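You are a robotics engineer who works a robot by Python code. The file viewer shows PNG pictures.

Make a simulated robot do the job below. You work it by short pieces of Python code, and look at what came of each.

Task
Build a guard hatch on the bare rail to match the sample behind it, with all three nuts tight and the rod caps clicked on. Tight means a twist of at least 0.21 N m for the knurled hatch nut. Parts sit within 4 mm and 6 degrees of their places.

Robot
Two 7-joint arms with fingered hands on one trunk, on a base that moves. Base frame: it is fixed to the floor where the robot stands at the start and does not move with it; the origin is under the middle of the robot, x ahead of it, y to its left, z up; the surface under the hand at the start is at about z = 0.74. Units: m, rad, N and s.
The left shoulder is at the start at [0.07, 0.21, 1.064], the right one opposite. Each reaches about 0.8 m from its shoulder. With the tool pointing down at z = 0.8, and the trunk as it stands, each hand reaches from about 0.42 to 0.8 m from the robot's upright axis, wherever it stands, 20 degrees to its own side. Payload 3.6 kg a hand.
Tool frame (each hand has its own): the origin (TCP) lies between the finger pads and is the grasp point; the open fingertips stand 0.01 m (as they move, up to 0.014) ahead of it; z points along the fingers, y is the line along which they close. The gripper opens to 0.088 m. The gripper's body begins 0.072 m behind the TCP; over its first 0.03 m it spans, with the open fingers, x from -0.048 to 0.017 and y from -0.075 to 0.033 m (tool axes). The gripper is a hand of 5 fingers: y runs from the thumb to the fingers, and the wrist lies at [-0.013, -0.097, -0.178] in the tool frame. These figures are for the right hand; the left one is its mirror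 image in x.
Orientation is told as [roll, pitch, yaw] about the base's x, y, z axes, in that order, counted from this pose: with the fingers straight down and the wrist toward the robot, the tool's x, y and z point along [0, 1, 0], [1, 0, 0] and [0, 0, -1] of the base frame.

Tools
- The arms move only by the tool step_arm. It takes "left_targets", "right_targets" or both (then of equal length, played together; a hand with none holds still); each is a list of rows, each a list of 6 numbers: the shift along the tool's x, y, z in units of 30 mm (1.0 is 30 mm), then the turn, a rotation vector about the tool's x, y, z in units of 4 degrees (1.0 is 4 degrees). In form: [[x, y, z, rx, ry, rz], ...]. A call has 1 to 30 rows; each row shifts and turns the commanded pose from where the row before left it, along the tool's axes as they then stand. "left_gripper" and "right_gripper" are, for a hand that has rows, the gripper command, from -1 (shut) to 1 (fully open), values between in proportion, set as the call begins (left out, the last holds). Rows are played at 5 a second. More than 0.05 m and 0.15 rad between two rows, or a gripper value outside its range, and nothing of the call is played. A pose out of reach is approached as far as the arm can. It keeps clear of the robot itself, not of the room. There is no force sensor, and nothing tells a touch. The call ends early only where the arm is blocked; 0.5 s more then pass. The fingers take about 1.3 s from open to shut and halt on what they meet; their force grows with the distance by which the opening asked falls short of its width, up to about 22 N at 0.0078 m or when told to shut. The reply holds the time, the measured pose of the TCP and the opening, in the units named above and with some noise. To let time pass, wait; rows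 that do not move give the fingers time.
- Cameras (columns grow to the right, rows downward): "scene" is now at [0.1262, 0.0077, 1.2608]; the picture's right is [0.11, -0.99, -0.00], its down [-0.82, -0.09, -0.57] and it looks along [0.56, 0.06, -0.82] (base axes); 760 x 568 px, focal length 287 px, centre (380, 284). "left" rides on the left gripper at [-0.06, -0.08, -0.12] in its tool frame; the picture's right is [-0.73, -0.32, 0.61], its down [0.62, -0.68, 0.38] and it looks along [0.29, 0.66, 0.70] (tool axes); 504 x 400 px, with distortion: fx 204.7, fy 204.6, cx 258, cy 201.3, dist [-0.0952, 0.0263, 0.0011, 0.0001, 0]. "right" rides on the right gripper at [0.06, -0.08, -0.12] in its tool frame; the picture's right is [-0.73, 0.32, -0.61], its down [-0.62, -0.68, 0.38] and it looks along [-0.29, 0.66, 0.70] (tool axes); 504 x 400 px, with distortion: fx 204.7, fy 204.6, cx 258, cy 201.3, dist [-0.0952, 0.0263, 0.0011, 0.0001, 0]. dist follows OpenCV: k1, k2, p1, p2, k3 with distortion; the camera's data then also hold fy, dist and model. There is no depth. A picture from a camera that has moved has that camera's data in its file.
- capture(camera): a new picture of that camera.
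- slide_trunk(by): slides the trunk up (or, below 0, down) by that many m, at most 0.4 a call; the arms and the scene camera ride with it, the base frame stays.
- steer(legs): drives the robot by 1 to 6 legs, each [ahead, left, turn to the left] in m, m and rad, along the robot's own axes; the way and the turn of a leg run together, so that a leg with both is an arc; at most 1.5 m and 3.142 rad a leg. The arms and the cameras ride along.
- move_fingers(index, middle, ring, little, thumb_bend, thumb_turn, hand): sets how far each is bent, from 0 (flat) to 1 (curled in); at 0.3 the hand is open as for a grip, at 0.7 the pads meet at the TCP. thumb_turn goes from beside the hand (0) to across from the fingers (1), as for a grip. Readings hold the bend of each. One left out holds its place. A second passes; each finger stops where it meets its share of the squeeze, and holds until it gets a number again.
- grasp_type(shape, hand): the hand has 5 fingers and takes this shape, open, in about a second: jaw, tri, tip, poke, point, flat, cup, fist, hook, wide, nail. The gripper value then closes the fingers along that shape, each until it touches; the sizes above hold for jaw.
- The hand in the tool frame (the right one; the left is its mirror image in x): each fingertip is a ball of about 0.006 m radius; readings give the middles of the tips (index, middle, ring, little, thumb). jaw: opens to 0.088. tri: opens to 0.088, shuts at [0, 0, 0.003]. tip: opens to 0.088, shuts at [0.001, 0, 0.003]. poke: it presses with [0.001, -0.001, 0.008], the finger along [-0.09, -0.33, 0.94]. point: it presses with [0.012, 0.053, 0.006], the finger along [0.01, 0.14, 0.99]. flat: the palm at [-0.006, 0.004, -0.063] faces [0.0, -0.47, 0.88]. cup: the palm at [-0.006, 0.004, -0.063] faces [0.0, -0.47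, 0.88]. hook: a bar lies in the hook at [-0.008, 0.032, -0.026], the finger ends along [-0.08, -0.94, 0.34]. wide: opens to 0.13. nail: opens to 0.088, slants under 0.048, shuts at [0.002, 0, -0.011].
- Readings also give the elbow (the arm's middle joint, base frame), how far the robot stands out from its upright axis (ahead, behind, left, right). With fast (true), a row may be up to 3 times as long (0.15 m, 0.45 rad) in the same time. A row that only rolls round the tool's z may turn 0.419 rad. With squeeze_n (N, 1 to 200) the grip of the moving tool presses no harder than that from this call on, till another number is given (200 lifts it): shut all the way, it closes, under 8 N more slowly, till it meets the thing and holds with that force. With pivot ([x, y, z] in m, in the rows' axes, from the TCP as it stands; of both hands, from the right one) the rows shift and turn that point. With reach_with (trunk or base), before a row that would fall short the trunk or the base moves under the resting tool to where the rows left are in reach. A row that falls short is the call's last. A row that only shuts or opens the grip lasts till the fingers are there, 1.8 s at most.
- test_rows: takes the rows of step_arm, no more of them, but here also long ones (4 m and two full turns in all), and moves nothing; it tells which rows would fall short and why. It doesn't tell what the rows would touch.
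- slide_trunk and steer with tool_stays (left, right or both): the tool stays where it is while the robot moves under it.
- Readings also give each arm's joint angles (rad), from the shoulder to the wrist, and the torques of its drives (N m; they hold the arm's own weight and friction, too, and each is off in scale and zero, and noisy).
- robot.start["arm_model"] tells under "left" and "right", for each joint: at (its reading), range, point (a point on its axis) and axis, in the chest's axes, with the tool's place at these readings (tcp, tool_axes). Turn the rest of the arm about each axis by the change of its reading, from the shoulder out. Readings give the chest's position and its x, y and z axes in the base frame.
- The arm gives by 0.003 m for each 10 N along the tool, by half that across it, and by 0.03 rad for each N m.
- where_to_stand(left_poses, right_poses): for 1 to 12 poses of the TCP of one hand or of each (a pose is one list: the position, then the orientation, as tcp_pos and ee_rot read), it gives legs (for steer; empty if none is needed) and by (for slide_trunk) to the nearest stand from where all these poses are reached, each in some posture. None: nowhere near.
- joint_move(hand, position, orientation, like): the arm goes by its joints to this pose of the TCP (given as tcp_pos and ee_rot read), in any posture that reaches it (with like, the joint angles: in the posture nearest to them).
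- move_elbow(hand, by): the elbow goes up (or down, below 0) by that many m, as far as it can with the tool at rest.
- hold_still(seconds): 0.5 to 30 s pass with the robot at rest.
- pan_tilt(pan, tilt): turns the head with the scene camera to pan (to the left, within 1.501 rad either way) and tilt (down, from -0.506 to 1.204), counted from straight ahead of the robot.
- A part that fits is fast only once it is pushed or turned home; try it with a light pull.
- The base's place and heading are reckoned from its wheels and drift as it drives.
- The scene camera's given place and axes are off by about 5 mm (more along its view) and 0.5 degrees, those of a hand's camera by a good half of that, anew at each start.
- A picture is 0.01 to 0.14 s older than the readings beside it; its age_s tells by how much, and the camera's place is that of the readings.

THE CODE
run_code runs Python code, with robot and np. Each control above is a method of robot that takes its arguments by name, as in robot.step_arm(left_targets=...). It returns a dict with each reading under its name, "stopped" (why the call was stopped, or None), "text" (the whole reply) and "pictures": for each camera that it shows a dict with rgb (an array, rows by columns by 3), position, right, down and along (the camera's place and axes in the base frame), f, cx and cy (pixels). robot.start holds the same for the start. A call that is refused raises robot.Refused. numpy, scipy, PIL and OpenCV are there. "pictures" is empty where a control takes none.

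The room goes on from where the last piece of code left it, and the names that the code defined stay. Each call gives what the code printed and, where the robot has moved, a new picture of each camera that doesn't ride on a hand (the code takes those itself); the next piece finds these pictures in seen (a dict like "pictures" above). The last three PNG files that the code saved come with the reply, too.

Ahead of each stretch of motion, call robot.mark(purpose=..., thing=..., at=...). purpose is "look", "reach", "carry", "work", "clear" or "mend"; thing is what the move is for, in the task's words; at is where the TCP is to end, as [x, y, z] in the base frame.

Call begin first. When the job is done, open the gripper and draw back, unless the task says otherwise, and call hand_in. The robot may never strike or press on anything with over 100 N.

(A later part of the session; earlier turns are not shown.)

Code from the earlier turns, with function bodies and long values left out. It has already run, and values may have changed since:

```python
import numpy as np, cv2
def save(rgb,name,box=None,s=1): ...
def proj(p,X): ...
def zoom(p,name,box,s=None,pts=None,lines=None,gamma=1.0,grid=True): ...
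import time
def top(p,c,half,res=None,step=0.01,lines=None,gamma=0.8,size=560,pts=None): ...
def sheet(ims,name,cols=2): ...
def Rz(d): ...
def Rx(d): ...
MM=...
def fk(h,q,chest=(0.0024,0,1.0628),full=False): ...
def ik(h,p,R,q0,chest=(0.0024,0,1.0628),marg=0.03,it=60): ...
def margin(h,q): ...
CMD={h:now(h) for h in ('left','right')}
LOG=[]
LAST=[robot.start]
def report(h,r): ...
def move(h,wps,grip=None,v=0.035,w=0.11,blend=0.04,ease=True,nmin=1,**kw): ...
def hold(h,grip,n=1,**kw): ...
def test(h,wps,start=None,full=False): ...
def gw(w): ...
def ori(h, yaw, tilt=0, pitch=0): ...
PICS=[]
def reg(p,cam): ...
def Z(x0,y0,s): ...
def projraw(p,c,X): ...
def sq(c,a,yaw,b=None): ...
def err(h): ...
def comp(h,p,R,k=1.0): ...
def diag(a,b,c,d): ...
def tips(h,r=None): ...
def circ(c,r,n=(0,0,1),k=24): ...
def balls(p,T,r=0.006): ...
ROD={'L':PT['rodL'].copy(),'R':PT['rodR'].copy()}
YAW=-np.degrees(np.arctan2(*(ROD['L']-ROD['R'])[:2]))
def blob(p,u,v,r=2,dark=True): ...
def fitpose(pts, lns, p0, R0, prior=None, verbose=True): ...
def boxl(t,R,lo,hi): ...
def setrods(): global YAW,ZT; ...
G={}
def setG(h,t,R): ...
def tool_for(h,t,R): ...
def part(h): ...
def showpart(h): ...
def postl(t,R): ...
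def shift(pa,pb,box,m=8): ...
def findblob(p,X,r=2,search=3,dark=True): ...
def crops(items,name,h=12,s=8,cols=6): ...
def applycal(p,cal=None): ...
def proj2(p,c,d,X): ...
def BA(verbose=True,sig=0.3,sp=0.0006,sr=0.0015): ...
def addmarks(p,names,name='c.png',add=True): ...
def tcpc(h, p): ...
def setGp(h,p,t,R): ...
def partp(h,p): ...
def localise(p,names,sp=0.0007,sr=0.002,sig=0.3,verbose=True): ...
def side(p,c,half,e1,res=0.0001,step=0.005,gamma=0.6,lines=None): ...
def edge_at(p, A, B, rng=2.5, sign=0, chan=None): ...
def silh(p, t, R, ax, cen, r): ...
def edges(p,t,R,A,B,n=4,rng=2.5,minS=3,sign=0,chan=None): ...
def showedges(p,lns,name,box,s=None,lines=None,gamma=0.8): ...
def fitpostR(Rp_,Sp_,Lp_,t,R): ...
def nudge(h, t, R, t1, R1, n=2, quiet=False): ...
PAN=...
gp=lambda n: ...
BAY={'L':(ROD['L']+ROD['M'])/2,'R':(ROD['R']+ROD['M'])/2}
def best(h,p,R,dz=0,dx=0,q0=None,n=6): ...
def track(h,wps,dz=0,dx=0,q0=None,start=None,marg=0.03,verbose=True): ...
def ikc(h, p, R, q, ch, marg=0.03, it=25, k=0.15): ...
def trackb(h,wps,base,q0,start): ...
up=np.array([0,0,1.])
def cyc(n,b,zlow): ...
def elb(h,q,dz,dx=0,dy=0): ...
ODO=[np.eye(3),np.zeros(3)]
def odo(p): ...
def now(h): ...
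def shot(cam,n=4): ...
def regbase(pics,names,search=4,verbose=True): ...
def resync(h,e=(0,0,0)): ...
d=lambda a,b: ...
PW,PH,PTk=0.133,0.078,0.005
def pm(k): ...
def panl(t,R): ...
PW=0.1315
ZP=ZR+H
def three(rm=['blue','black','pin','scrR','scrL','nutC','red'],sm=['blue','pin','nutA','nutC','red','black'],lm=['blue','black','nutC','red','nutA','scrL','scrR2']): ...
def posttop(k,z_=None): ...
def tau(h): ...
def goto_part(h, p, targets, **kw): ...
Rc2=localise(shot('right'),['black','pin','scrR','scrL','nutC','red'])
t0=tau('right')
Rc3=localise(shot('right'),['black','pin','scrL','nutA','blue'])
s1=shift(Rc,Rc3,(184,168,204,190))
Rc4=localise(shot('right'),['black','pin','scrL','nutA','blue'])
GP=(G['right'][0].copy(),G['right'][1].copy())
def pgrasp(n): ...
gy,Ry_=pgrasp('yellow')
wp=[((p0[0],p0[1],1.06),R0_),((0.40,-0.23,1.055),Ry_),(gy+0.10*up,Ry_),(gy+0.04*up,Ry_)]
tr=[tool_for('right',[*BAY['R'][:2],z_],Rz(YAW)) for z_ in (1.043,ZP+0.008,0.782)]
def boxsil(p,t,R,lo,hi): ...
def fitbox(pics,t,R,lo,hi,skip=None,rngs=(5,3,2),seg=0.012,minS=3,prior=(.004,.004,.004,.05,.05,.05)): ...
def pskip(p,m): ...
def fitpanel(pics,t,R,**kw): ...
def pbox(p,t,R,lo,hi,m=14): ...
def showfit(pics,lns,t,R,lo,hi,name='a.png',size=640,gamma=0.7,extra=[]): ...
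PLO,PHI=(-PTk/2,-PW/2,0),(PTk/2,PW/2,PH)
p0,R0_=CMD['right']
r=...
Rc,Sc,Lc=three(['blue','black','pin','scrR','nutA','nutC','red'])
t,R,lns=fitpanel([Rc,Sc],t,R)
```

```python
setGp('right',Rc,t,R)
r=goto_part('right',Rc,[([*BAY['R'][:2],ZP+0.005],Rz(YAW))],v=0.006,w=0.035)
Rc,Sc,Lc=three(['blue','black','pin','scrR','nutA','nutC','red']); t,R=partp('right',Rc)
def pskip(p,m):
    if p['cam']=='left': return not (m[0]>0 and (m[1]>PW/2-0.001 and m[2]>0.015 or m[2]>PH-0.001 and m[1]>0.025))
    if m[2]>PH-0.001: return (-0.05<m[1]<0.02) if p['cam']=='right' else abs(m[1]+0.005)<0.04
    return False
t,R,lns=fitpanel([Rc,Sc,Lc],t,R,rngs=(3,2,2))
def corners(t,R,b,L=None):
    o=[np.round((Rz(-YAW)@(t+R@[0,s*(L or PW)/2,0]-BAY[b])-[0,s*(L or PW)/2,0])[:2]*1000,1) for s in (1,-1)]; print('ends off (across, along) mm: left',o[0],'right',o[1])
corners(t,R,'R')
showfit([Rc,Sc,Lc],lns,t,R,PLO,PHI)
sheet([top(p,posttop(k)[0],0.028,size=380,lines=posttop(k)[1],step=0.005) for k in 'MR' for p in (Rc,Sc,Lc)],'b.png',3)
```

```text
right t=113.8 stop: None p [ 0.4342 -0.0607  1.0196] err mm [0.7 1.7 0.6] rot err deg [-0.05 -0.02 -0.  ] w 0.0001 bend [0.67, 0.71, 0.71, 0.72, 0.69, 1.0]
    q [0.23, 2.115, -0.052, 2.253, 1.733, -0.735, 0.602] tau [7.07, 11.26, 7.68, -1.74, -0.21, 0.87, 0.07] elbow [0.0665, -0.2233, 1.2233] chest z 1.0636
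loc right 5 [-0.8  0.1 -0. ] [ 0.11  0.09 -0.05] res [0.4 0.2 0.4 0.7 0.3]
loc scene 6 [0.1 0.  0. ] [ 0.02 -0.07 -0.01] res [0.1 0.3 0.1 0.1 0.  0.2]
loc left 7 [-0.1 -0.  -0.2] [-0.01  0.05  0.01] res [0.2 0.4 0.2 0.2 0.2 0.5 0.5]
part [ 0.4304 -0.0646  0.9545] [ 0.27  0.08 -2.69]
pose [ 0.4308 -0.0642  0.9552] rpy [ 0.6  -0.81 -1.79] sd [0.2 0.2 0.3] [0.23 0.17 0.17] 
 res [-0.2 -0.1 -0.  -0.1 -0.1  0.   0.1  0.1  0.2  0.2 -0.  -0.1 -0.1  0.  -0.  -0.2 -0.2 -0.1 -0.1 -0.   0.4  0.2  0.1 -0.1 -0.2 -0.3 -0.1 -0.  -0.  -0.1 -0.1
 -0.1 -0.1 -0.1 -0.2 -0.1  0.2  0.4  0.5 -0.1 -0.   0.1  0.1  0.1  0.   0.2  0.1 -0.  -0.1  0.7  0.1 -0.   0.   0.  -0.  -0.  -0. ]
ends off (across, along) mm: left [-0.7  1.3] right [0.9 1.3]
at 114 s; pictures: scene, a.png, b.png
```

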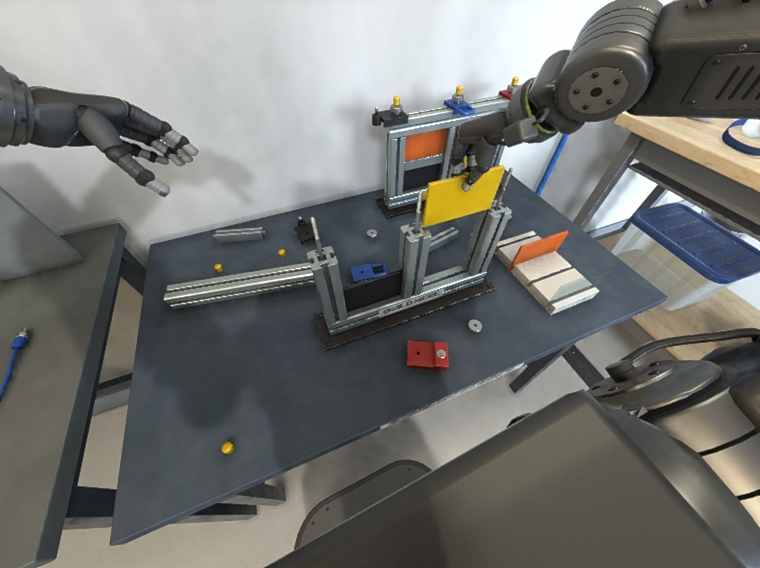

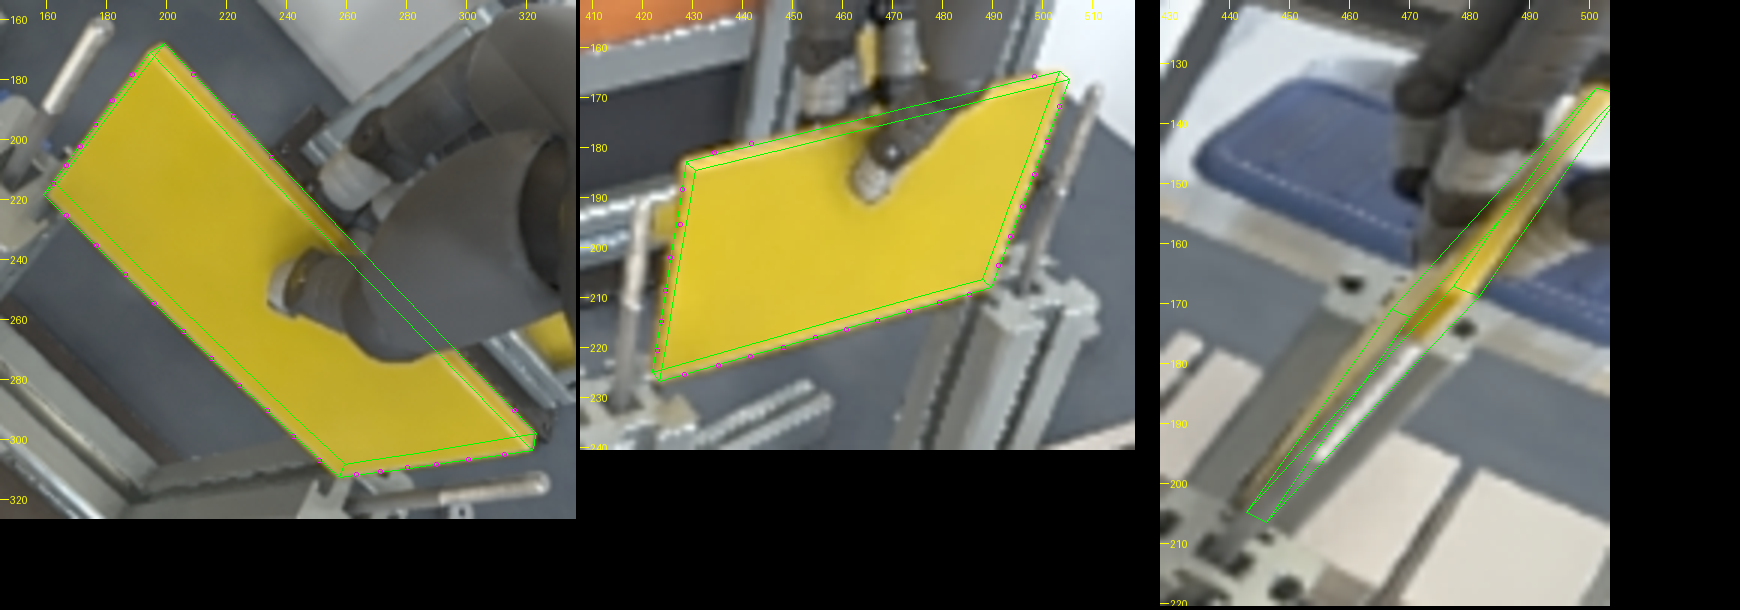

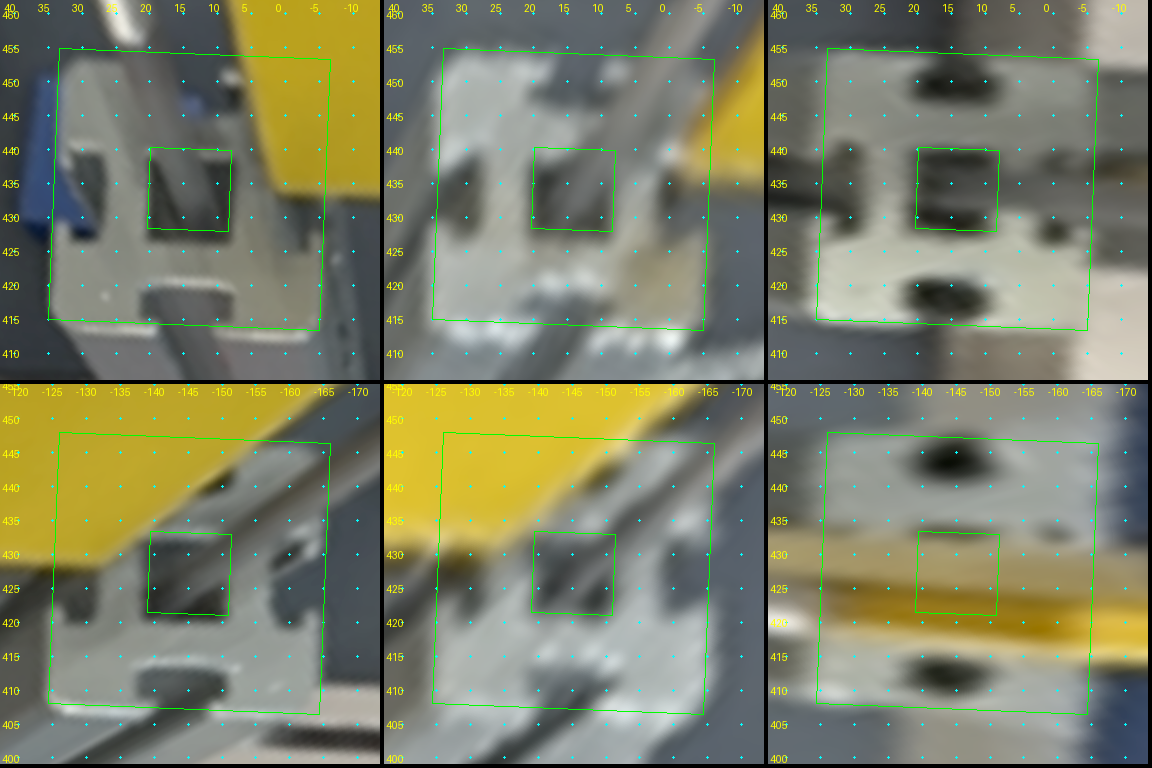

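```python
setGp('right',Rc,t+[0.0006,0,0],R)
t0=tau('right'); b=BAY['R']
r=goto_part('right',Rc,[([*b[:2],z_],Rz(YAW)) for z_ in (ZP+0.003,ZP-0.005)],v=0.004,blend=0.001,ease=False)
Rc2=localise(shot('right'),['blue','black','pin','scrR','nutA','nutC','red']); t,R=partp('right',Rc2)
s1=shift(Rc,Rc2,(188,162,208,184)); s2=shift(Rc,Rc2,(303,288,324,308)); print(tau('right')-t0,s1,s2)
if np.linalg.norm(s1[0])<1.3 and np.linalg.norm(s2[0])<1.3 and abs((tau('right')-t0)[5])<0.4:
    r=goto_part('right',Rc2,[([*b[:2],z_],Rz(YAW)) for z_ in (0.93,0.796)],v=0.025)
    Rc3=localise(shot('right'),['black','pin','nutA','blue','scrR','nutC']); t,R=partp('right',Rc3); t0=tau('right')
    r=goto_part('right',Rc3,[([*b[:2],0.782],Rz(YAW))],v=0.004,ease=False); print(tau('right')-t0)
Rc4=localise(shot('right'),['black','pin','nutA','blue','scrR','nutC']); t,R=partp('right',Rc4)
zoom(Rc4,'b.png',(90,130,340,340),s=4,gamma=0.6,lines=panl(t,R))
```

```text
right t=114.8 stop: None p [ 0.4346 -0.0627  1.0105] err mm [0.8 0.4 1.9] rot err deg [-0.13  0.12  0.21] w 0.0001 bend [0.68, 0.71, 0.71, 0.72, 0.69, 1.0]
    q [0.202, 2.124, -0.056, 2.258, 1.703, -0.726, 0.628] tau [6.48, 11.18, 7.93, -1.83, -0.44, 0.63, 0.07] elbow [0.0691, -0.2252, 1.2234] chest z 1.0636
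loc right 4 [-0.9  0.4  1.1] [ 0.06  0.02 -0.02] res [0.1 0.2 0.8 0.4]
part [ 0.4308 -0.0667  0.9475] [-0.13  0.06 -2.25]
[-0.59 -0.08  0.25 -0.09 -0.23 -0.24  0.  ] (array([ 0.0287, -0.0368]), np.float32(0.99832577)) (array([-0.0297, -0.1198]), np.float32(0.99204844))
right t=116.8 stop: None p [ 0.4326 -0.0606  0.8596] err mm [-0.9  1.6  2.5] rot err deg [-0.18  0.13 -0.11] w 0.0001 bend [0.68, 0.7, 0.71, 0.73, 0.69, 1.0]
    q [-0.14, 1.838, -0.129, 2.344, 0.923, -0.686, 1.047] tau [7.78, 11.02, 8.52, -0.19, -0.53, 0.43, 0.07] elbow [0.1109, -0.2574, 1.1368] chest z 1.0637
loc right 4 [ 0.9  0.4 -0.7] [ 0.35 -0.08 -0.31] res [1.2 0.6 0.5 0.2]
part [ 0.4308 -0.064   0.7947] [ 0.24 -0.07 -3.1 ]
right t=117.9 stop: None p [ 0.4334 -0.0603  0.8489] err mm [0.  3.  4.5] rot err deg [-0.05  0.05 -0.06] w 0.0001 bend [0.68, 0.7, 0.71, 0.72, 0.69, 1.0]
    q [-0.188, 1.82, -0.11, 2.33, 0.888, -0.674, 1.047] tau [5.07, 11.67, 5.64, -0.17, -0.07, 0.25, 0.05] elbow [0.1136, -0.2589, 1.1303] chest z 1.0632
[-2.71  0.65 -2.88  0.02  0.46 -0.18 -0.02]
loc right 2 [ 0.2  0.4 -0.8] [ 0.16 -0.05 -0.17] res [0.5 0.4]
part [ 0.4309 -0.0642  0.784 ] [-0.05 -0.05 -2.3 ]
at 118 s; pictures: scene, b.png
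```

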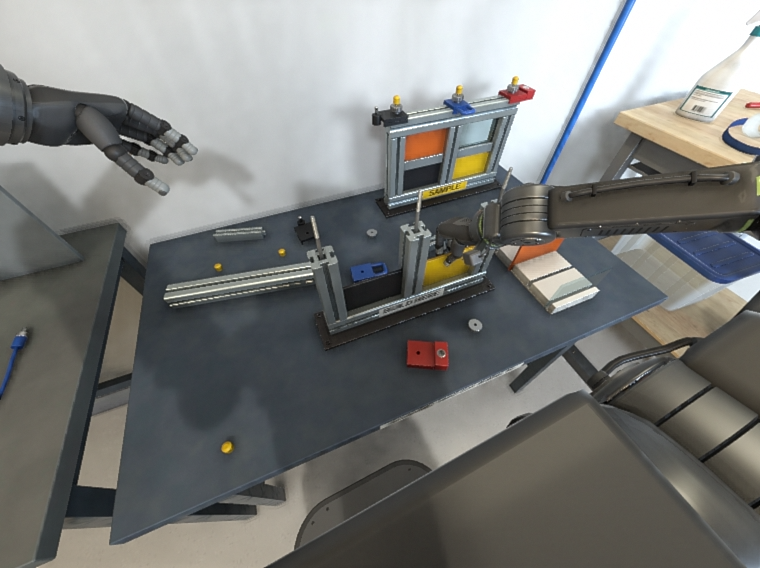

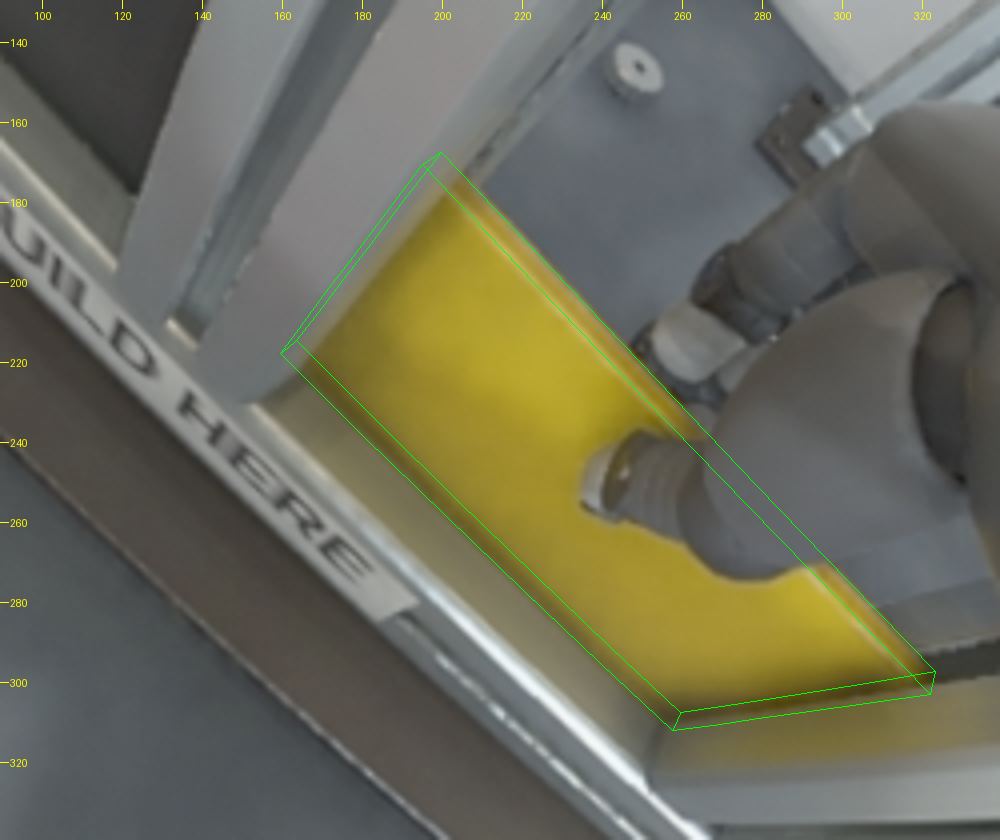

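```python
for i,p in enumerate(PICS):
    if i>49 and p['cam']=='right': print(i,p['position'],end=' | ')
pA=PICS[35]; pB=[p for p in PICS if p['cam']=='right' and np.linalg.norm(p['position']-[0.394,-0.25,0.976])<0.012][0]
localise(pB,['nutA','scrR2'])
c=(0.556,-0.143,0.767)
sheet([top(p,c,(0.085,0.035),size=1300,step=0.005) for p in (pA,pB)],'a.png',1)
q=proj(pB,c)[0]; zoom(pB,'b.png',(45,65,185,165),s=8,gamma=0.7)
zoom(pA,'c.png',(50,320,180,380),s=9,gamma=0.7)
```

```text
52 [ 0.3532 -0.188   1.0712] | 55 [ 0.3527 -0.1953  1.0684] | 58 [ 0.3462 -0.1944  1.0641] | 61 [ 0.3469 -0.196   1.064 ] | 64 [ 0.3465 -0.1959  1.0456] | 65 [ 0.3946 -0.2526  0.9775] | 66 [ 0.3942 -0.2505  0.9298] | 67 [ 0.3932 -0.2511  0.9303] | 68 [ 0.3952 -0.2497  0.9647] | 71 [0.3699 0.0494 1.23  ] | 72 [0.3675 0.0496 1.2303] | 75 [0.3508 0.1484 1.1396] | 78 [0.3537 0.1483 1.1275] | 79 [0.3517 0.148  0.9761] | 80 [0.3513 0.1466 0.9636] | 82 [0.3515 0.1466 0.9639] | 83 [ 0.2628 -0.2558  0.9681] | 85 [ 0.3451 -0.0099  1.1434] | 88 [ 0.3372 -0.02    1.1326] | 91 [ 0.3397 -0.0195  1.1259] | 92 [ 0.3399 -0.0167  0.9731] | 93 [ 0.3395 -0.0172  0.9622] | loc right 2 [-0.2 -0.6  0. ] [-0.02 -0.01  0.04] res [0.1 0.2]
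at 118 s; pictures: a.png, b.png, c.png
```

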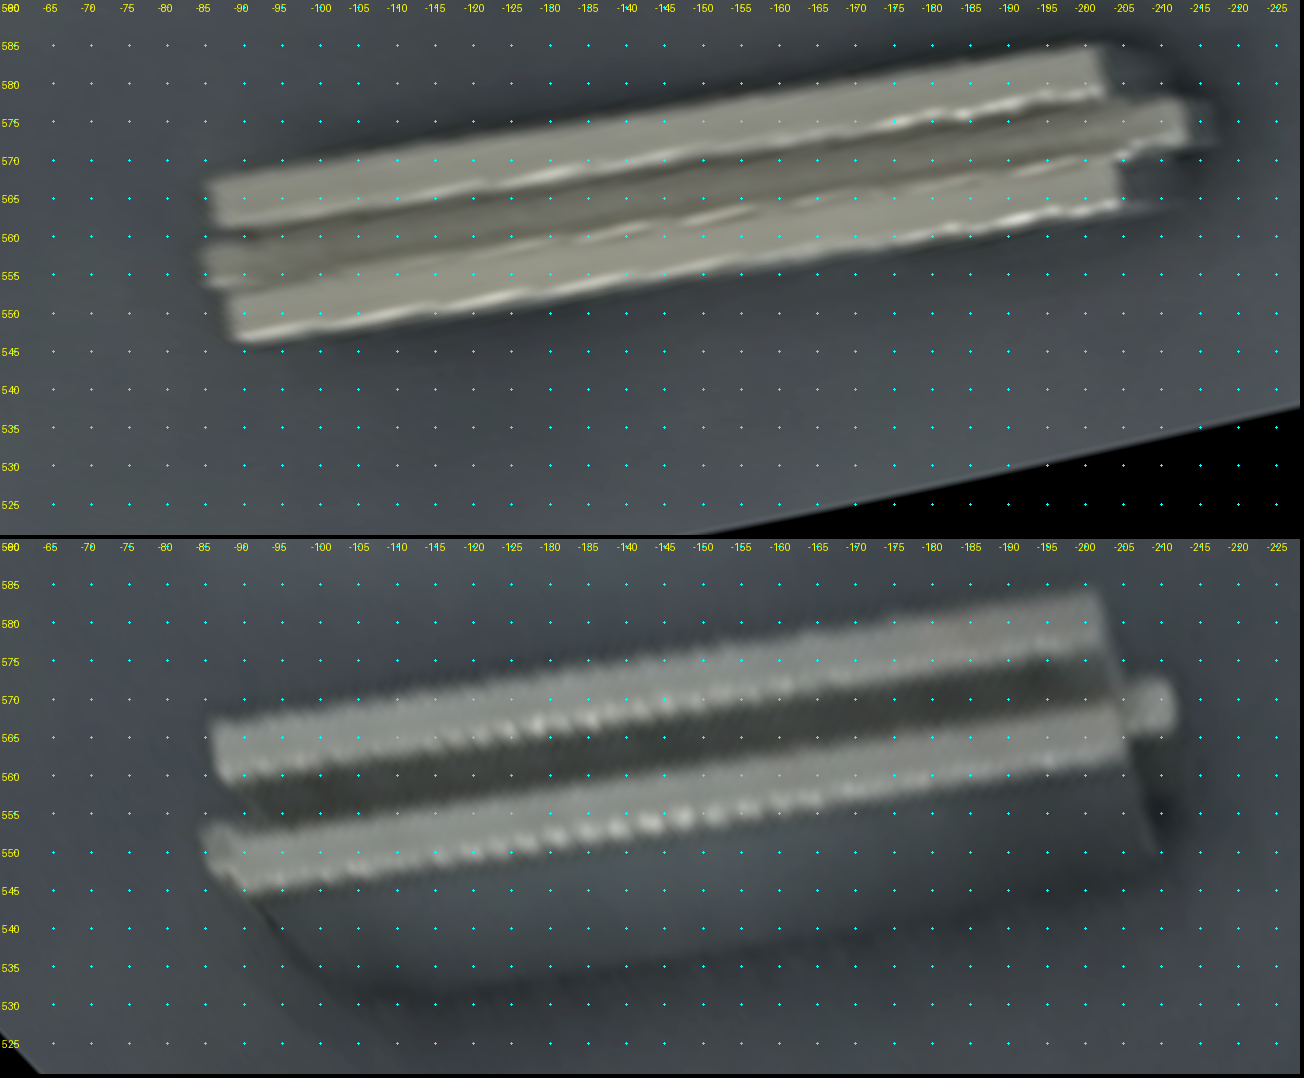

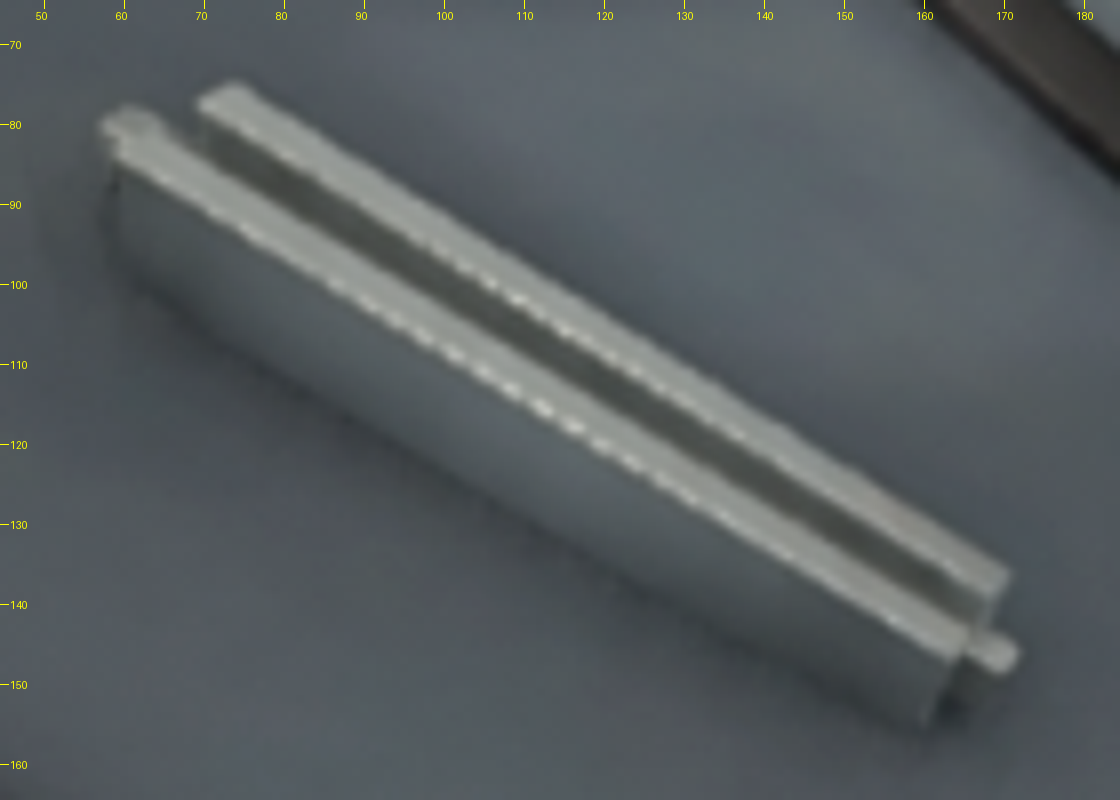

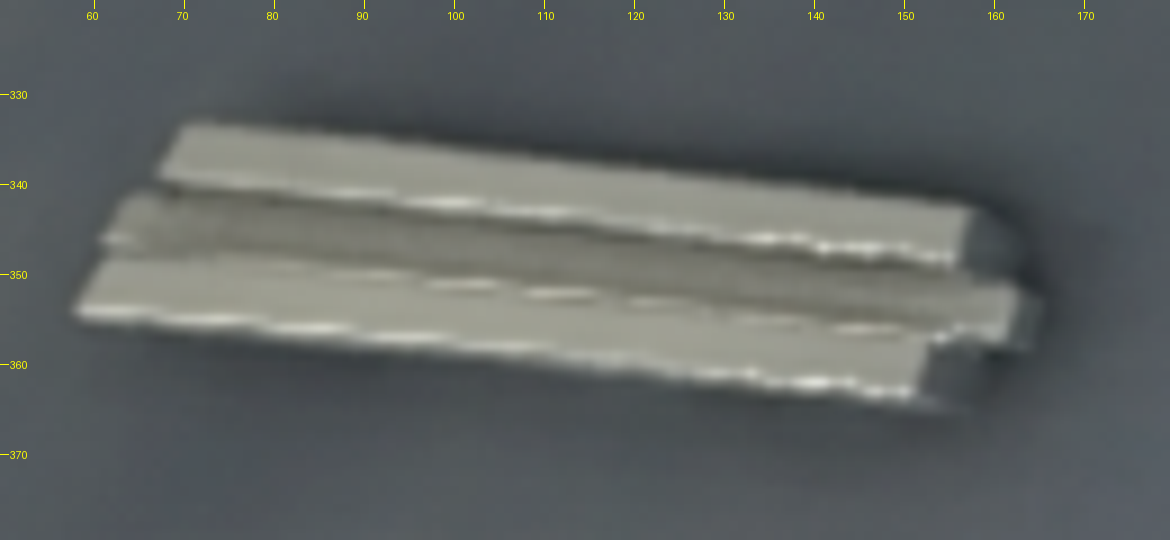

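```python
def chest_now():
    r=LAST[0]; return ODO[0]@np.array(r['chest position'])+ODO[1]
def caps(h,q,ch):
    p,R,pts,axs=fk(h,q,ch,True); s=1 if h=='right' else -1; T=lambda x,y,z:p+R@np.array([s*x,y,z])
    fa=pts[4]-pts[5]; fa/=np.linalg.norm(fa)
    return [('upper',pts[1],pts[3],0.06),('elbow',pts[3],pts[4],0.055),('fore',pts[4],pts[5]+0.03*fa,0.042),
            ('drum',pts[5]-0.018*axs[5],pts[5]+0.018*axs[5],0.046),('flange',pts[5],T(-0.013,-0.045,-0.108),0.036),
            ('palm',T(-0.013,-0.045,-0.108),T(-0.013,-0.005,-0.075),0.034),('cam',T(0.063,-0.088,-0.128),T(0.045,-0.085,-0.135),0.026)]
def capl(p,cs):
    out=[]
    for n,a,b,r in cs:
        out+=[circ(a,r,a-p['position']),circ(b,r,b-p['position'])]
        m=np.cross(b-a,(a+b)/2-p['position']); m/=np.linalg.norm(m); out+=[np.linspace(a+r*m,b+r*m,5),np.linspace(a-r*m,b-r*m,5)]
    return [l for l in out if ((l-p['position'])@p['along']).min()>0.03]
Sx=shot('scene'); Lx=shot('left'); r=LAST[0]
cs=caps('right',r['right_joint angles'],chest_now()); print(fk('right',r['right_joint angles'],chest_now())[0],now('right')[0])
zoom(Sx,'a.png',(380,150,760,330),s=4,gamma=0.6,lines=capl(Sx,cs[1:]))
zoom(Lx,'b.png',(380,60,504,300),s=4,gamma=0.6,lines=capl(Lx,cs[2:]))
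l=[l for l in LOG if l[0]=='left'][6]; p=PICS[17]
zoom(p,'c.png',(60,60,440,280),s=4,gamma=0.6,lines=capl(p,caps('left',l[6],l[8])[2:]))
```

```text
[ 0.4304 -0.0618  0.8496] [ 0.4334 -0.0603  0.8489]
at 118 s; pictures: a.png, b.png, c.png
```

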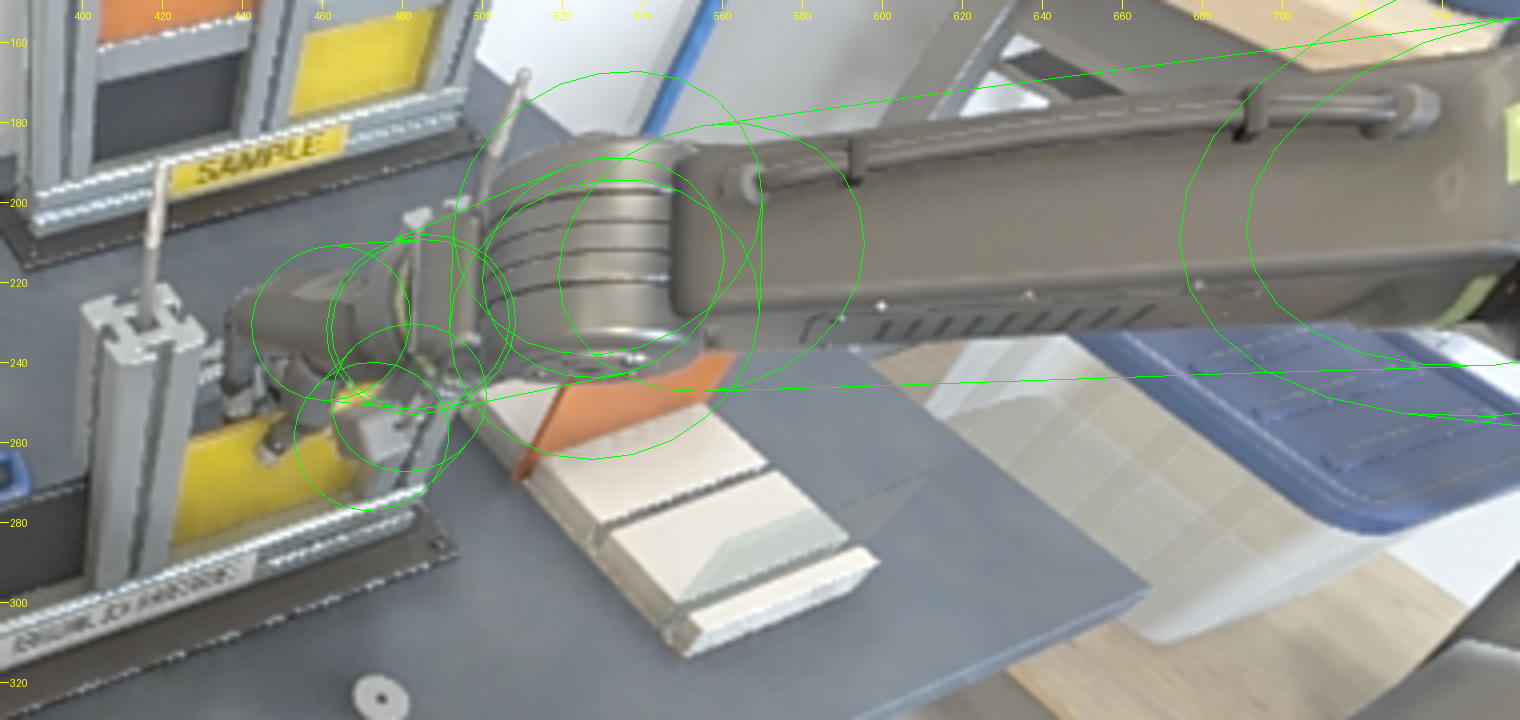

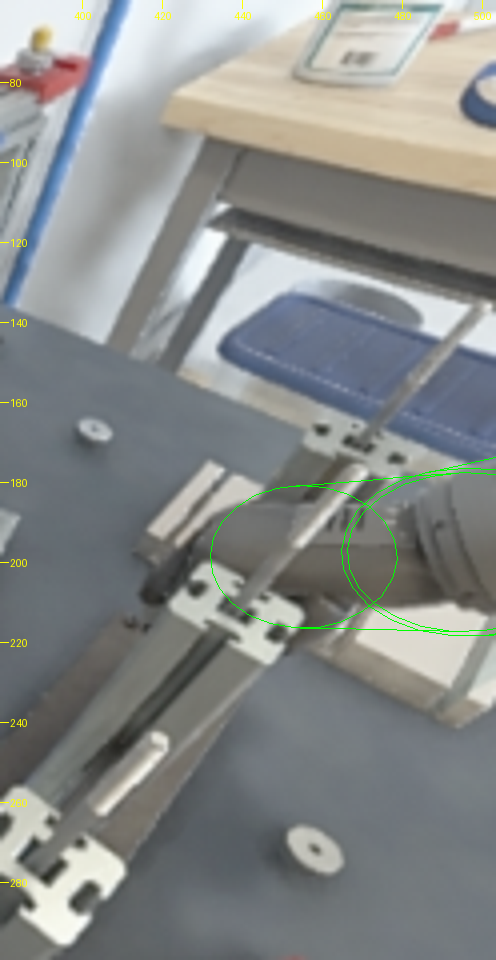

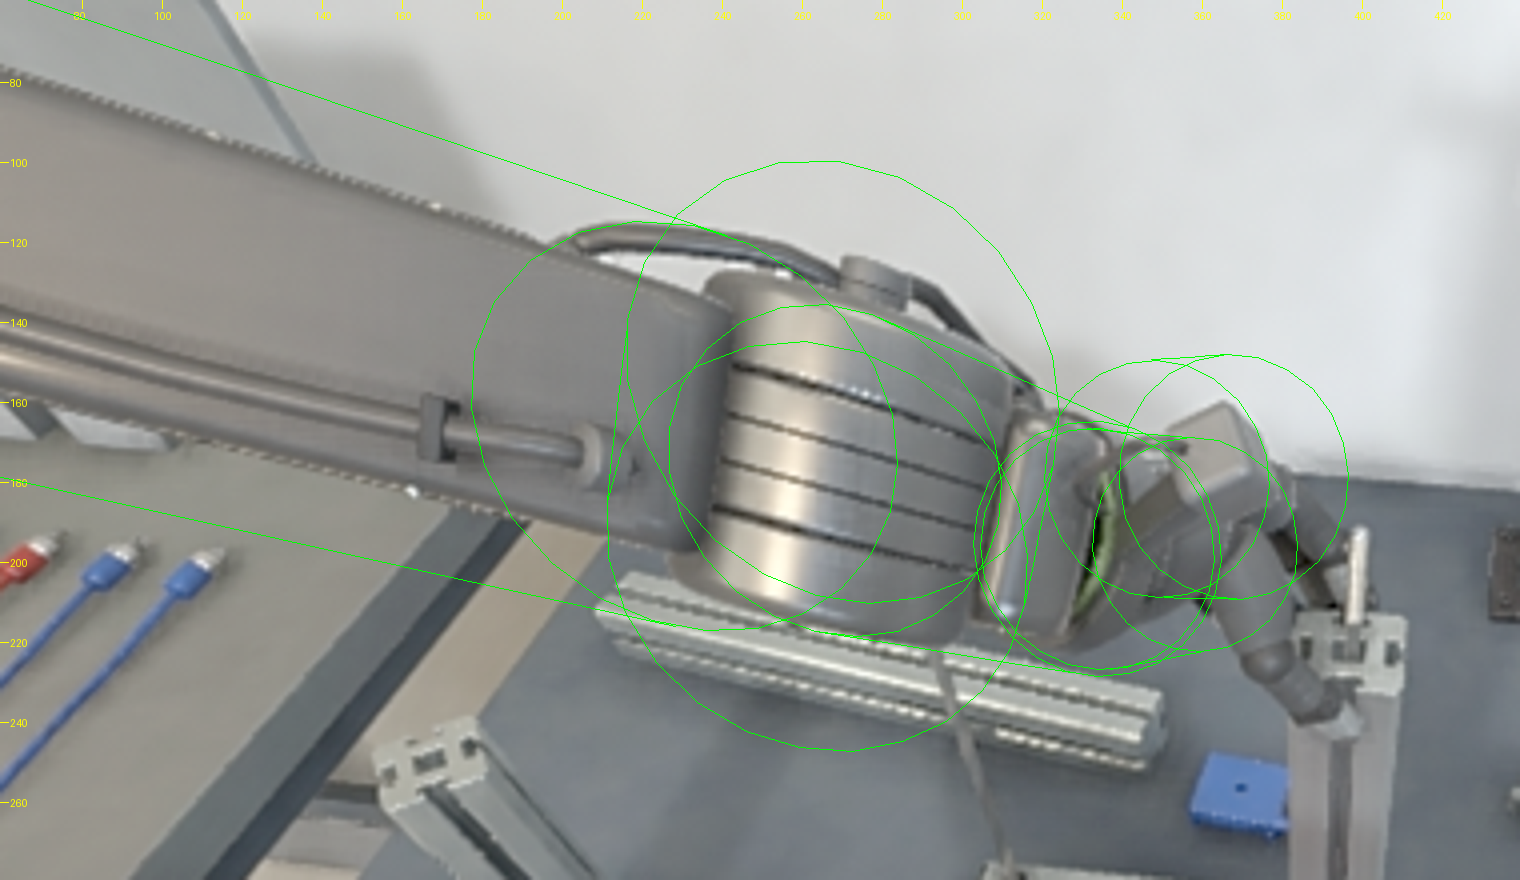

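```python
def caps(h,q,ch):
    p,R,pts,axs=fk(h,q,ch,True); s=1 if h=='right' else -1; T=lambda x,y,z:p+R@np.array([s*x,y,z])
    mid=(pts[4]+pts[5])/2
    return [('upper',pts[1],pts[3],0.06),('elbow',pts[3],pts[4],0.052),('fore',pts[4],mid,0.044),('fore2',mid,pts[5],0.037),
            ('drum',pts[5],pts[5],0.045),('flange',pts[5],T(-0.013,-0.045,-0.108),0.036),
            ('palm',T(-0.013,-0.045,-0.108),T(-0.014,0.0,-0.075),0.034),('cam',T(0.062,-0.086,-0.127),T(0.045,-0.085,-0.133),0.022)]
RH=Rz(YAW); CH0=np.array([*ROD['M'][:2],0])
def obstacles(stage):
    B=[]
    for k in 'LMR':
        c=np.array([*ROD[k][:2],0]); B+=[('post'+k,c,RH,(-.02,-.02,.74),(.02,.02,.95)),('rod'+k,c,RH,(-.003,-.003,.95),(.003,.003,1.025))]
    B.append(('rail',CH0,RH,(-.02,-.18,.74),(.02,.18,.79))); B.append(('panels',CH0,RH,(-.01,-.18,.74),(.01,.18,0.862 if stage==0 else 0.955)))
    if stage>=2: B.append(('top',CH0,RH,(-.025,-.18,.95),(.025,.18,.997)))
    if stage>=3: B+=[('hinge',CH0,RH,(-.025,.14,.98),(.025,.225,1.015)),('latch',CH0,RH,(-.025,-.23,.98),(.025,-.14,1.005)),('handle',CH0,RH,(-.065,-.025,.98),(.025,.025,.997))]
    B.append(('rack',np.array([0.38,-0.313,0]),RH,(-.11,-.068,.74),(.11,.068,.826 if stage<2 else 0.767)))
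    B.append(('sample',np.array([0.754,-0.268,0]),RH,(-.025,-.235,.74),(.025,.225,1.035)))
    B.append(('table',np.zeros(3),np.eye(3),(.22,-.6,.6),(.88,.56,.741))); B.append(('wall',np.array([0.885,0,0]),RH,(0,-2,0),(1,2,3)))
    return B
def clear_(h,q,ch,B):
    cs=caps(h,q,ch); Ps=[];rs_=[];nm=[]
    for n,a,b,r in cs:
        k=max(1,int(np.linalg.norm(b-a)/0.012)+1); Ps.append(np.linspace(a,b,k+1)); rs_+=[r]*(k+1); nm+=[n]*(k+1)
    Ps=np.vstack(Ps); rs_=np.array(rs_); best_=(9,'')
    for n,c,R,lo,hi in B:
        L=(Ps-c)@R; d=np.linalg.norm(np.maximum(np.maximum(np.array(lo)-L,L-np.array(hi)),0),axis=1)-rs_; i=d.argmin()
        if d[i]<best_[0]: best_=(float(d[i]),nm[i]+'/'+n)
    return best_
def family(h,p,R,ch,step=0.12,marg=0.03):
    m=MM[h]; out=[]; p=np.array(p,float)
    if np.linalg.norm(p+R@[0,-0.097,-0.178]-np.array(ch)-[0.0676,0.21*(1 if h=='left' else -1),0])>0.61: return out
    for s in ([-0.5,2.2,0.3,2.1,1.5,-0.5,1.0],[-0.3,1.2,0.8,1.6,1.2,-1.0,1.0],[1.9,0.3,-1.9,1.5,1.2,-1.0,1.5],[0.6,0.5,-0.6,1.2,0.3,-0.9,1.0],[1.3,1.0,-1.3,1.2,2.0,-0.8,-0.3],[1.3,0.5,-1.3,1.2,-1.5,0.8,0.0]):
        q,e=ik(h,p,R,np.array(s),ch,marg,40)
        if e>1e-3 or any(np.linalg.norm(q-o)<0.2 for o in out): continue
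        out.append(q)
        for sg in (1,-1):
            qq=q.copy(); nprev=None
            for k in range(40):
                P_,R_,pts,axs=fk(h,qq,ch,True); n=np.linalg.svd(np.vstack([np.cross(axs,P_-pts).T,0.3*axs.T]))[2][-1]
                if nprev is None: n=n*np.sign(n[2]+1e-9)*sg
                elif n@nprev<0: n=-n
                q2,e=ik(h,p,R,qq+step*1.5*n,ch,-1,6)
                if e>1e-3 or margin(h,q2)<marg: break
                qq=q2;nprev=n;out.append(qq)
    return out
def CHB(b): return (0.0024+b[0],b[1],1.0635+b[2])
def bestclear(h,p,R,b,B,marg=0.08,onlyA=False):
    F=[q for q in family(h,p,R,CHB(b)) if margin(h,q)>marg and (not onlyA or q[0]<0.6)]
    if not F: return None
    c=[clear_(h,q,CHB(b),B) for q in F]; i=int(np.argmax([a[0] for a in c]))
    return round(c[i][0]*1000),c[i][1],np.round(F[i],2),'%d/%d'%(sum(a[0]>0.008 for a in c),len(F))
XB=np.array([0.5655,-0.1455,0.756]); B0_=obstacles(0); t0=time.time()
for b in [(0,0.25,0),(0,0.12,0),(0,0.04,0),(0.05,0.04,0)]:
    for tl,pi in ((0,0),(0,-10),(10,0),(10,-10),(0,-18)):
        print(b,tl,pi,bestclear('right',XB,ori('right',8.3,tl,pi),b,B0_))
print(time.time()-t0)
```

```text
(0, 0.25, 0) 0 0 (-23, 'fore2/postR', array([ 1.63,  1.17, -2.08,  1.53,  1.37, -0.5 ,  0.38]), '0/47')
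(0, 0.25, 0) 0 -10 (-4, 'fore2/postR', array([ 1.88,  0.97, -2.47,  1.4 ,  1.8 , -0.52,  0.19]), '0/16')
(0, 0.25, 0) 10 0 (2, 'drum/postR', array([ 1.13,  1.2 , -1.41,  1.42,  1.6 , -0.65,  0.05]), '0/20')
(0, 0.25, 0) 10 -10 (10, 'fore2/postR', array([ 1.85,  0.97, -2.48,  1.3 ,  2.25, -0.53, -0.16]), '4/17')
(0, 0.25, 0) 0 -18 (-4, 'fore/rodR', array([ 1.52,  1.01, -1.86,  1.28,  1.6 , -0.91,  0.13]), '0/13')
(0, 0.12, 0) 0 0 (-19, 'drum/postR', array([ 1.01,  1.01, -1.25,  1.74,  0.86, -0.93,  0.71]), '0/35')
(0, 0.12, 0) 0 -10 (7, 'fore2/postR', array([ 1.89,  0.77, -2.44,  1.62, -1.76,  0.56, -2.3 ]), '0/27')
(0, 0.12, 0) 10 0 (2, 'drum/postR', array([ 1.84,  0.92, -2.41,  1.68, -1.98,  0.34, -2.13]), '0/35')
(0, 0.12, 0) 10 -10 (24, 'drum/postR', array([ 1.47,  0.98, -1.82,  1.56,  1.41, -0.76,  0.59]), '31/31')
(0, 0.12, 0) 0 -18 (25, 'fore/rodR', array([ 1.84,  0.72, -2.38,  1.49,  1.65, -0.69,  0.6 ]), '20/22')
(0, 0.04, 0) 0 0 (-19, 'drum/postR', array([ 0.59,  0.6 , -0.63,  1.78,  0.53, -1.33,  0.51]), '0/31')
(0, 0.04, 0) 0 -10 (12, 'drum/postR', array([ 1.91,  0.56, -2.48,  1.65, -1.84,  0.56, -2.  ]), '15/25')
(0, 0.04, 0) 10 0 (2, 'drum/postR', array([ 1.86,  0.72, -2.44,  1.75, -2.29,  0.41, -1.64]), '0/36')
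(0, 0.04, 0) 10 -10 (24, 'drum/postR', array([ 0.89,  0.76, -0.97,  1.62,  0.97, -1.2 ,  0.64]), '26/28')
(0, 0.04, 0) 0 -18 (34, 'fore2/postR', array([ 1.89,  0.5 , -2.46,  1.52,  1.66, -0.64,  0.83]), '21/21')
(0.05, 0.04, 0) 0 0 (-19, 'drum/postR', array([ 0.63,  0.82, -0.84,  1.99,  0.58, -1.28,  0.76]), '0/30')
(0.05, 0.04, 0) 0 -10 (12, 'drum/postR', array([ 1.4 ,  0.89, -1.73,  1.88,  0.97, -1.05,  1.03]), '24/24')
(0.05, 0.04, 0) 10 0 (2, 'drum/postR', array([ 1.88,  0.83, -2.45,  1.96, -2.49,  0.52, -1.48]), '0/35')
(0.05, 0.04, 0) 10 -10 (24, 'drum/postR', array([ 0.77,  0.86, -0.91,  1.85,  0.92, -1.23,  0.74]), '28/28')
(0.05, 0.04, 0) 0 -18 (39, 'fore2/postR', array([ 1.92,  0.63, -2.43,  1.77, -1.74,  0.7 , -2.08]), '19/19')
2.3479762077331543
at 118 s; pictures: none, as the robot has not moved
```

```python
def scan(name,h,p,oris,bases,stage,topn=6):
    B=obstacles(stage); res=[]
    for b in bases:
        for o in oris:
            x=bestclear(h,p,ori(h,*o),b,B)
            if x: res.append((x[0],b,o,x))
    res.sort(key=lambda a:-a[0]); print('==',name,h,len(res))
    seen_=set()
    for a in res:
        if a[1] in seen_: continue
        seen_.add(a[1]); print('  ',a[1],a[2],a[3])
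        if len(seen_)>=topn: break
t0=time.time()
bs=[(x,y,z) for x in (0,0.06) for y in (-0.12,0,0.12,0.25) for z in (-0.1,0,0.12)]
BL=np.array([0.546,0.075,0.755])
scan('blue len','left',BL-[0,0.02,0],[(-95,0,0),(-95,15,0)],bs,2)
scan('blue len','right',BL-[0,0.02,0],[(85,0,0),(85,15,0)],bs,2)
scan('blue side','left',BL,[(-35,20,0),(-25,25,-10),(-45,15,0)],bs,2)
NA=np.array([0.664,0,0.753])
scan('nutA','left',NA,[(0,0,0),(-40,0,0),(-40,20,0),(-70,0,0)],bs,3)
scan('nutA','right',NA,[(0,0,0),(40,0,0),(40,20,0),(70,0,0)],bs,3)
print(time.time()-t0)
```

```text
== blue len left 39
   (0.06, 0.12, -0.1) (-95, 15, 0) (45, 'cam/postL', array([ 1.35,  0.23, -1.36,  1.26, -1.23,  1.29,  2.5 ]), '21/21')
   (0.06, 0.12, 0) (-95, 15, 0) (45, 'cam/postL', array([ 1.19,  0.19, -1.39,  1.14, -1.31,  1.2 ,  2.35]), '23/23')
   (0.06, 0.25, -0.1) (-95, 15, 0) (45, 'cam/postL', array([ 1.38, -0.22, -1.32,  0.76, -1.3 ,  1.29,  2.45]), '18/18')
   (0.06, 0, -0.1) (-95, 15, 0) (41, 'fore/top', array([ 1.45,  0.57, -1.52,  1.44, -1.02,  1.27,  2.33]), '19/19')
   (0.06, 0, 0) (-95, 15, 0) (35, 'fore/top', array([ 1.47,  0.49, -1.88,  1.33, -0.83,  1.02,  2.08]), '22/22')
   (0.06, 0.25, 0) (-95, 15, 0) (35, 'fore/top', array([ 1.34, -0.31, -1.76,  0.53,  2.26, -1.11, -0.97]), '13/13')
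== blue len right 43
   (0.06, -0.12, -0.1) (85, 15, 0) (27, 'elbow/top', array([ 1.46, -0.03, -1.53,  1.05, -1.18,  1.06,  2.69]), '21/26')
   (0.06, 0.12, 0.12) (85, 15, 0) (26, 'elbow/rodR', array([ 1.47,  0.29, -2.43,  1.14, -0.12,  0.69,  1.62]), '4/28')
   (0.06, 0, 0) (85, 15, 0) (24, 'elbow/rodR', array([ 1.78,  0.06, -2.47,  1.29,  0.03,  0.64,  1.86]), '18/28')
   (0.06, 0, 0.12) (85, 15, 0) (23, 'elbow/rodR', array([ 1.43, -0.01, -2.46,  0.96, -0.03,  0.65,  1.74]), '5/31')
   (0.06, 0, -0.1) (85, 15, 0) (22, 'elbow/postR', array([ 1.44,  0.34, -1.51,  1.4 ,  1.97, -1.09, -0.47]), '17/25')
   (0.06, 0.25, 0.12) (85, 15, 0) (20, 'fore/top', array([ 1.47,  0.53, -2.46,  1.1 , -0.15,  0.87,  1.44]), '2/24')
== blue side left 72
   (0.06, 0.12, -0.1) (-25, 25, -10) (14, 'drum/postL', array([ 1.12,  0.44, -1.14,  1.79, -2.02,  1.26, -2.19]), '25/30')
   (0.06, 0.12, 0) (-25, 25, -10) (14, 'drum/postL', array([ 1.23,  0.48, -1.57,  1.69, -2.02,  0.85, -2.11]), '27/31')
   (0.06, 0.25, -0.1) (-25, 25, -10) (14, 'drum/postL', array([ 1.48,  0.1 , -1.58,  1.48, -1.88,  0.97, -1.95]), '26/35')
   (0.06, 0.25, 0) (-25, 25, -10) (14, 'drum/postL', array([ 1.06,  0.06, -1.35,  1.38, -2.22,  1.04, -2.13]), '30/33')
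   (0, 0.25, -0.1) (-25, 25, -10) (13, 'fore2/postL', array([ 1.54,  0.01, -1.66,  1.17,  1.51, -0.87,  0.93]), '19/34')
   (0, 0.12, -0.1) (-25, 25, -10) (11, 'fore2/postL', array([ 1.54,  0.41, -1.66,  1.51, -1.61,  0.86, -2.29]), '14/33')
== nutA left 55
   (0.06, 0.12, -0.1) (-40, 20, 0) (41, 'elbow/postL', array([ 1.33,  0.08, -1.29,  1.01,  1.42, -0.96,  0.25]), '9/17')
   (0.06, 0, -0.1) (-40, 20, 0) (26, 'elbow/postL', array([ 1.33,  0.42, -1.32,  1.26,  1.57, -0.96,  0.16]), '6/16')
   (0.06, -0.12, 0.12) (0, 0, 0) (20, 'fore/top', array([ 1.52,  0.27, -2.44,  1.3 ,  0.73, -0.58,  1.84]), '3/32')
   (0.06, 0, 0.12) (0, 0, 0) (19, 'elbow/hinge', array([ 1.48, -0.06, -2.47,  1.08, -2.16,  0.64, -1.33]), '2/28')
   (0.06, 0.12, 0) (-40, 20, 0) (13, 'elbow/hinge', array([ 1.09, -0.01, -1.12,  0.85,  1.24, -0.9 ,  0.06]), '2/21')
   (0.06, -0.12, 0) (0, 0, 0) (9, 'elbow/hinge', array([ 1.85,  0.34, -2.47,  1.57,  0.97, -0.64,  1.72]), '1/26')
== nutA right 75
   (0.06, -0.12, -0.1) (40, 0, 0) (39, 'palm/sample', array([ 1.35,  0.03, -1.32,  1.14,  1.03, -1.09,  0.41]), '9/16')
   (0.06, 0, -0.1) (70, 0, 0) (37, 'palm/sample', array([ 1.3 ,  0.33, -1.2 ,  1.2 , -1.64,  1.15,  2.68]), '13/30')
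   (0.06, 0, 0.12) (40, 0, 0) (34, 'elbow/latch', array([ 1.47,  0.05, -2.47,  1.03,  1.54, -0.14,  0.6 ]), '3/24')
   (0.06, 0.12, 0.12) (40, 0, 0) (33, 'elbow/rodR', array([ 1.51,  0.33, -2.48,  1.16,  2.32, -0.07, -0.35]), '6/35')
   (0.06, 0.25, 0.12) (40, 0, 0) (29, 'elbow/rodM', array([ 1.47, -0.14,  2.43,  1.08, -1.13, -0.93, -2.09]), '6/62')
   (0.06, 0, 0) (40, 0, 0) (24, 'elbow/latch', array([ 1.79,  0.14, -2.44,  1.34,  1.61, -0.25,  0.63]), '4/17')
38.301148653030396
at 118 s; pictures: none, as the robot has not moved
```

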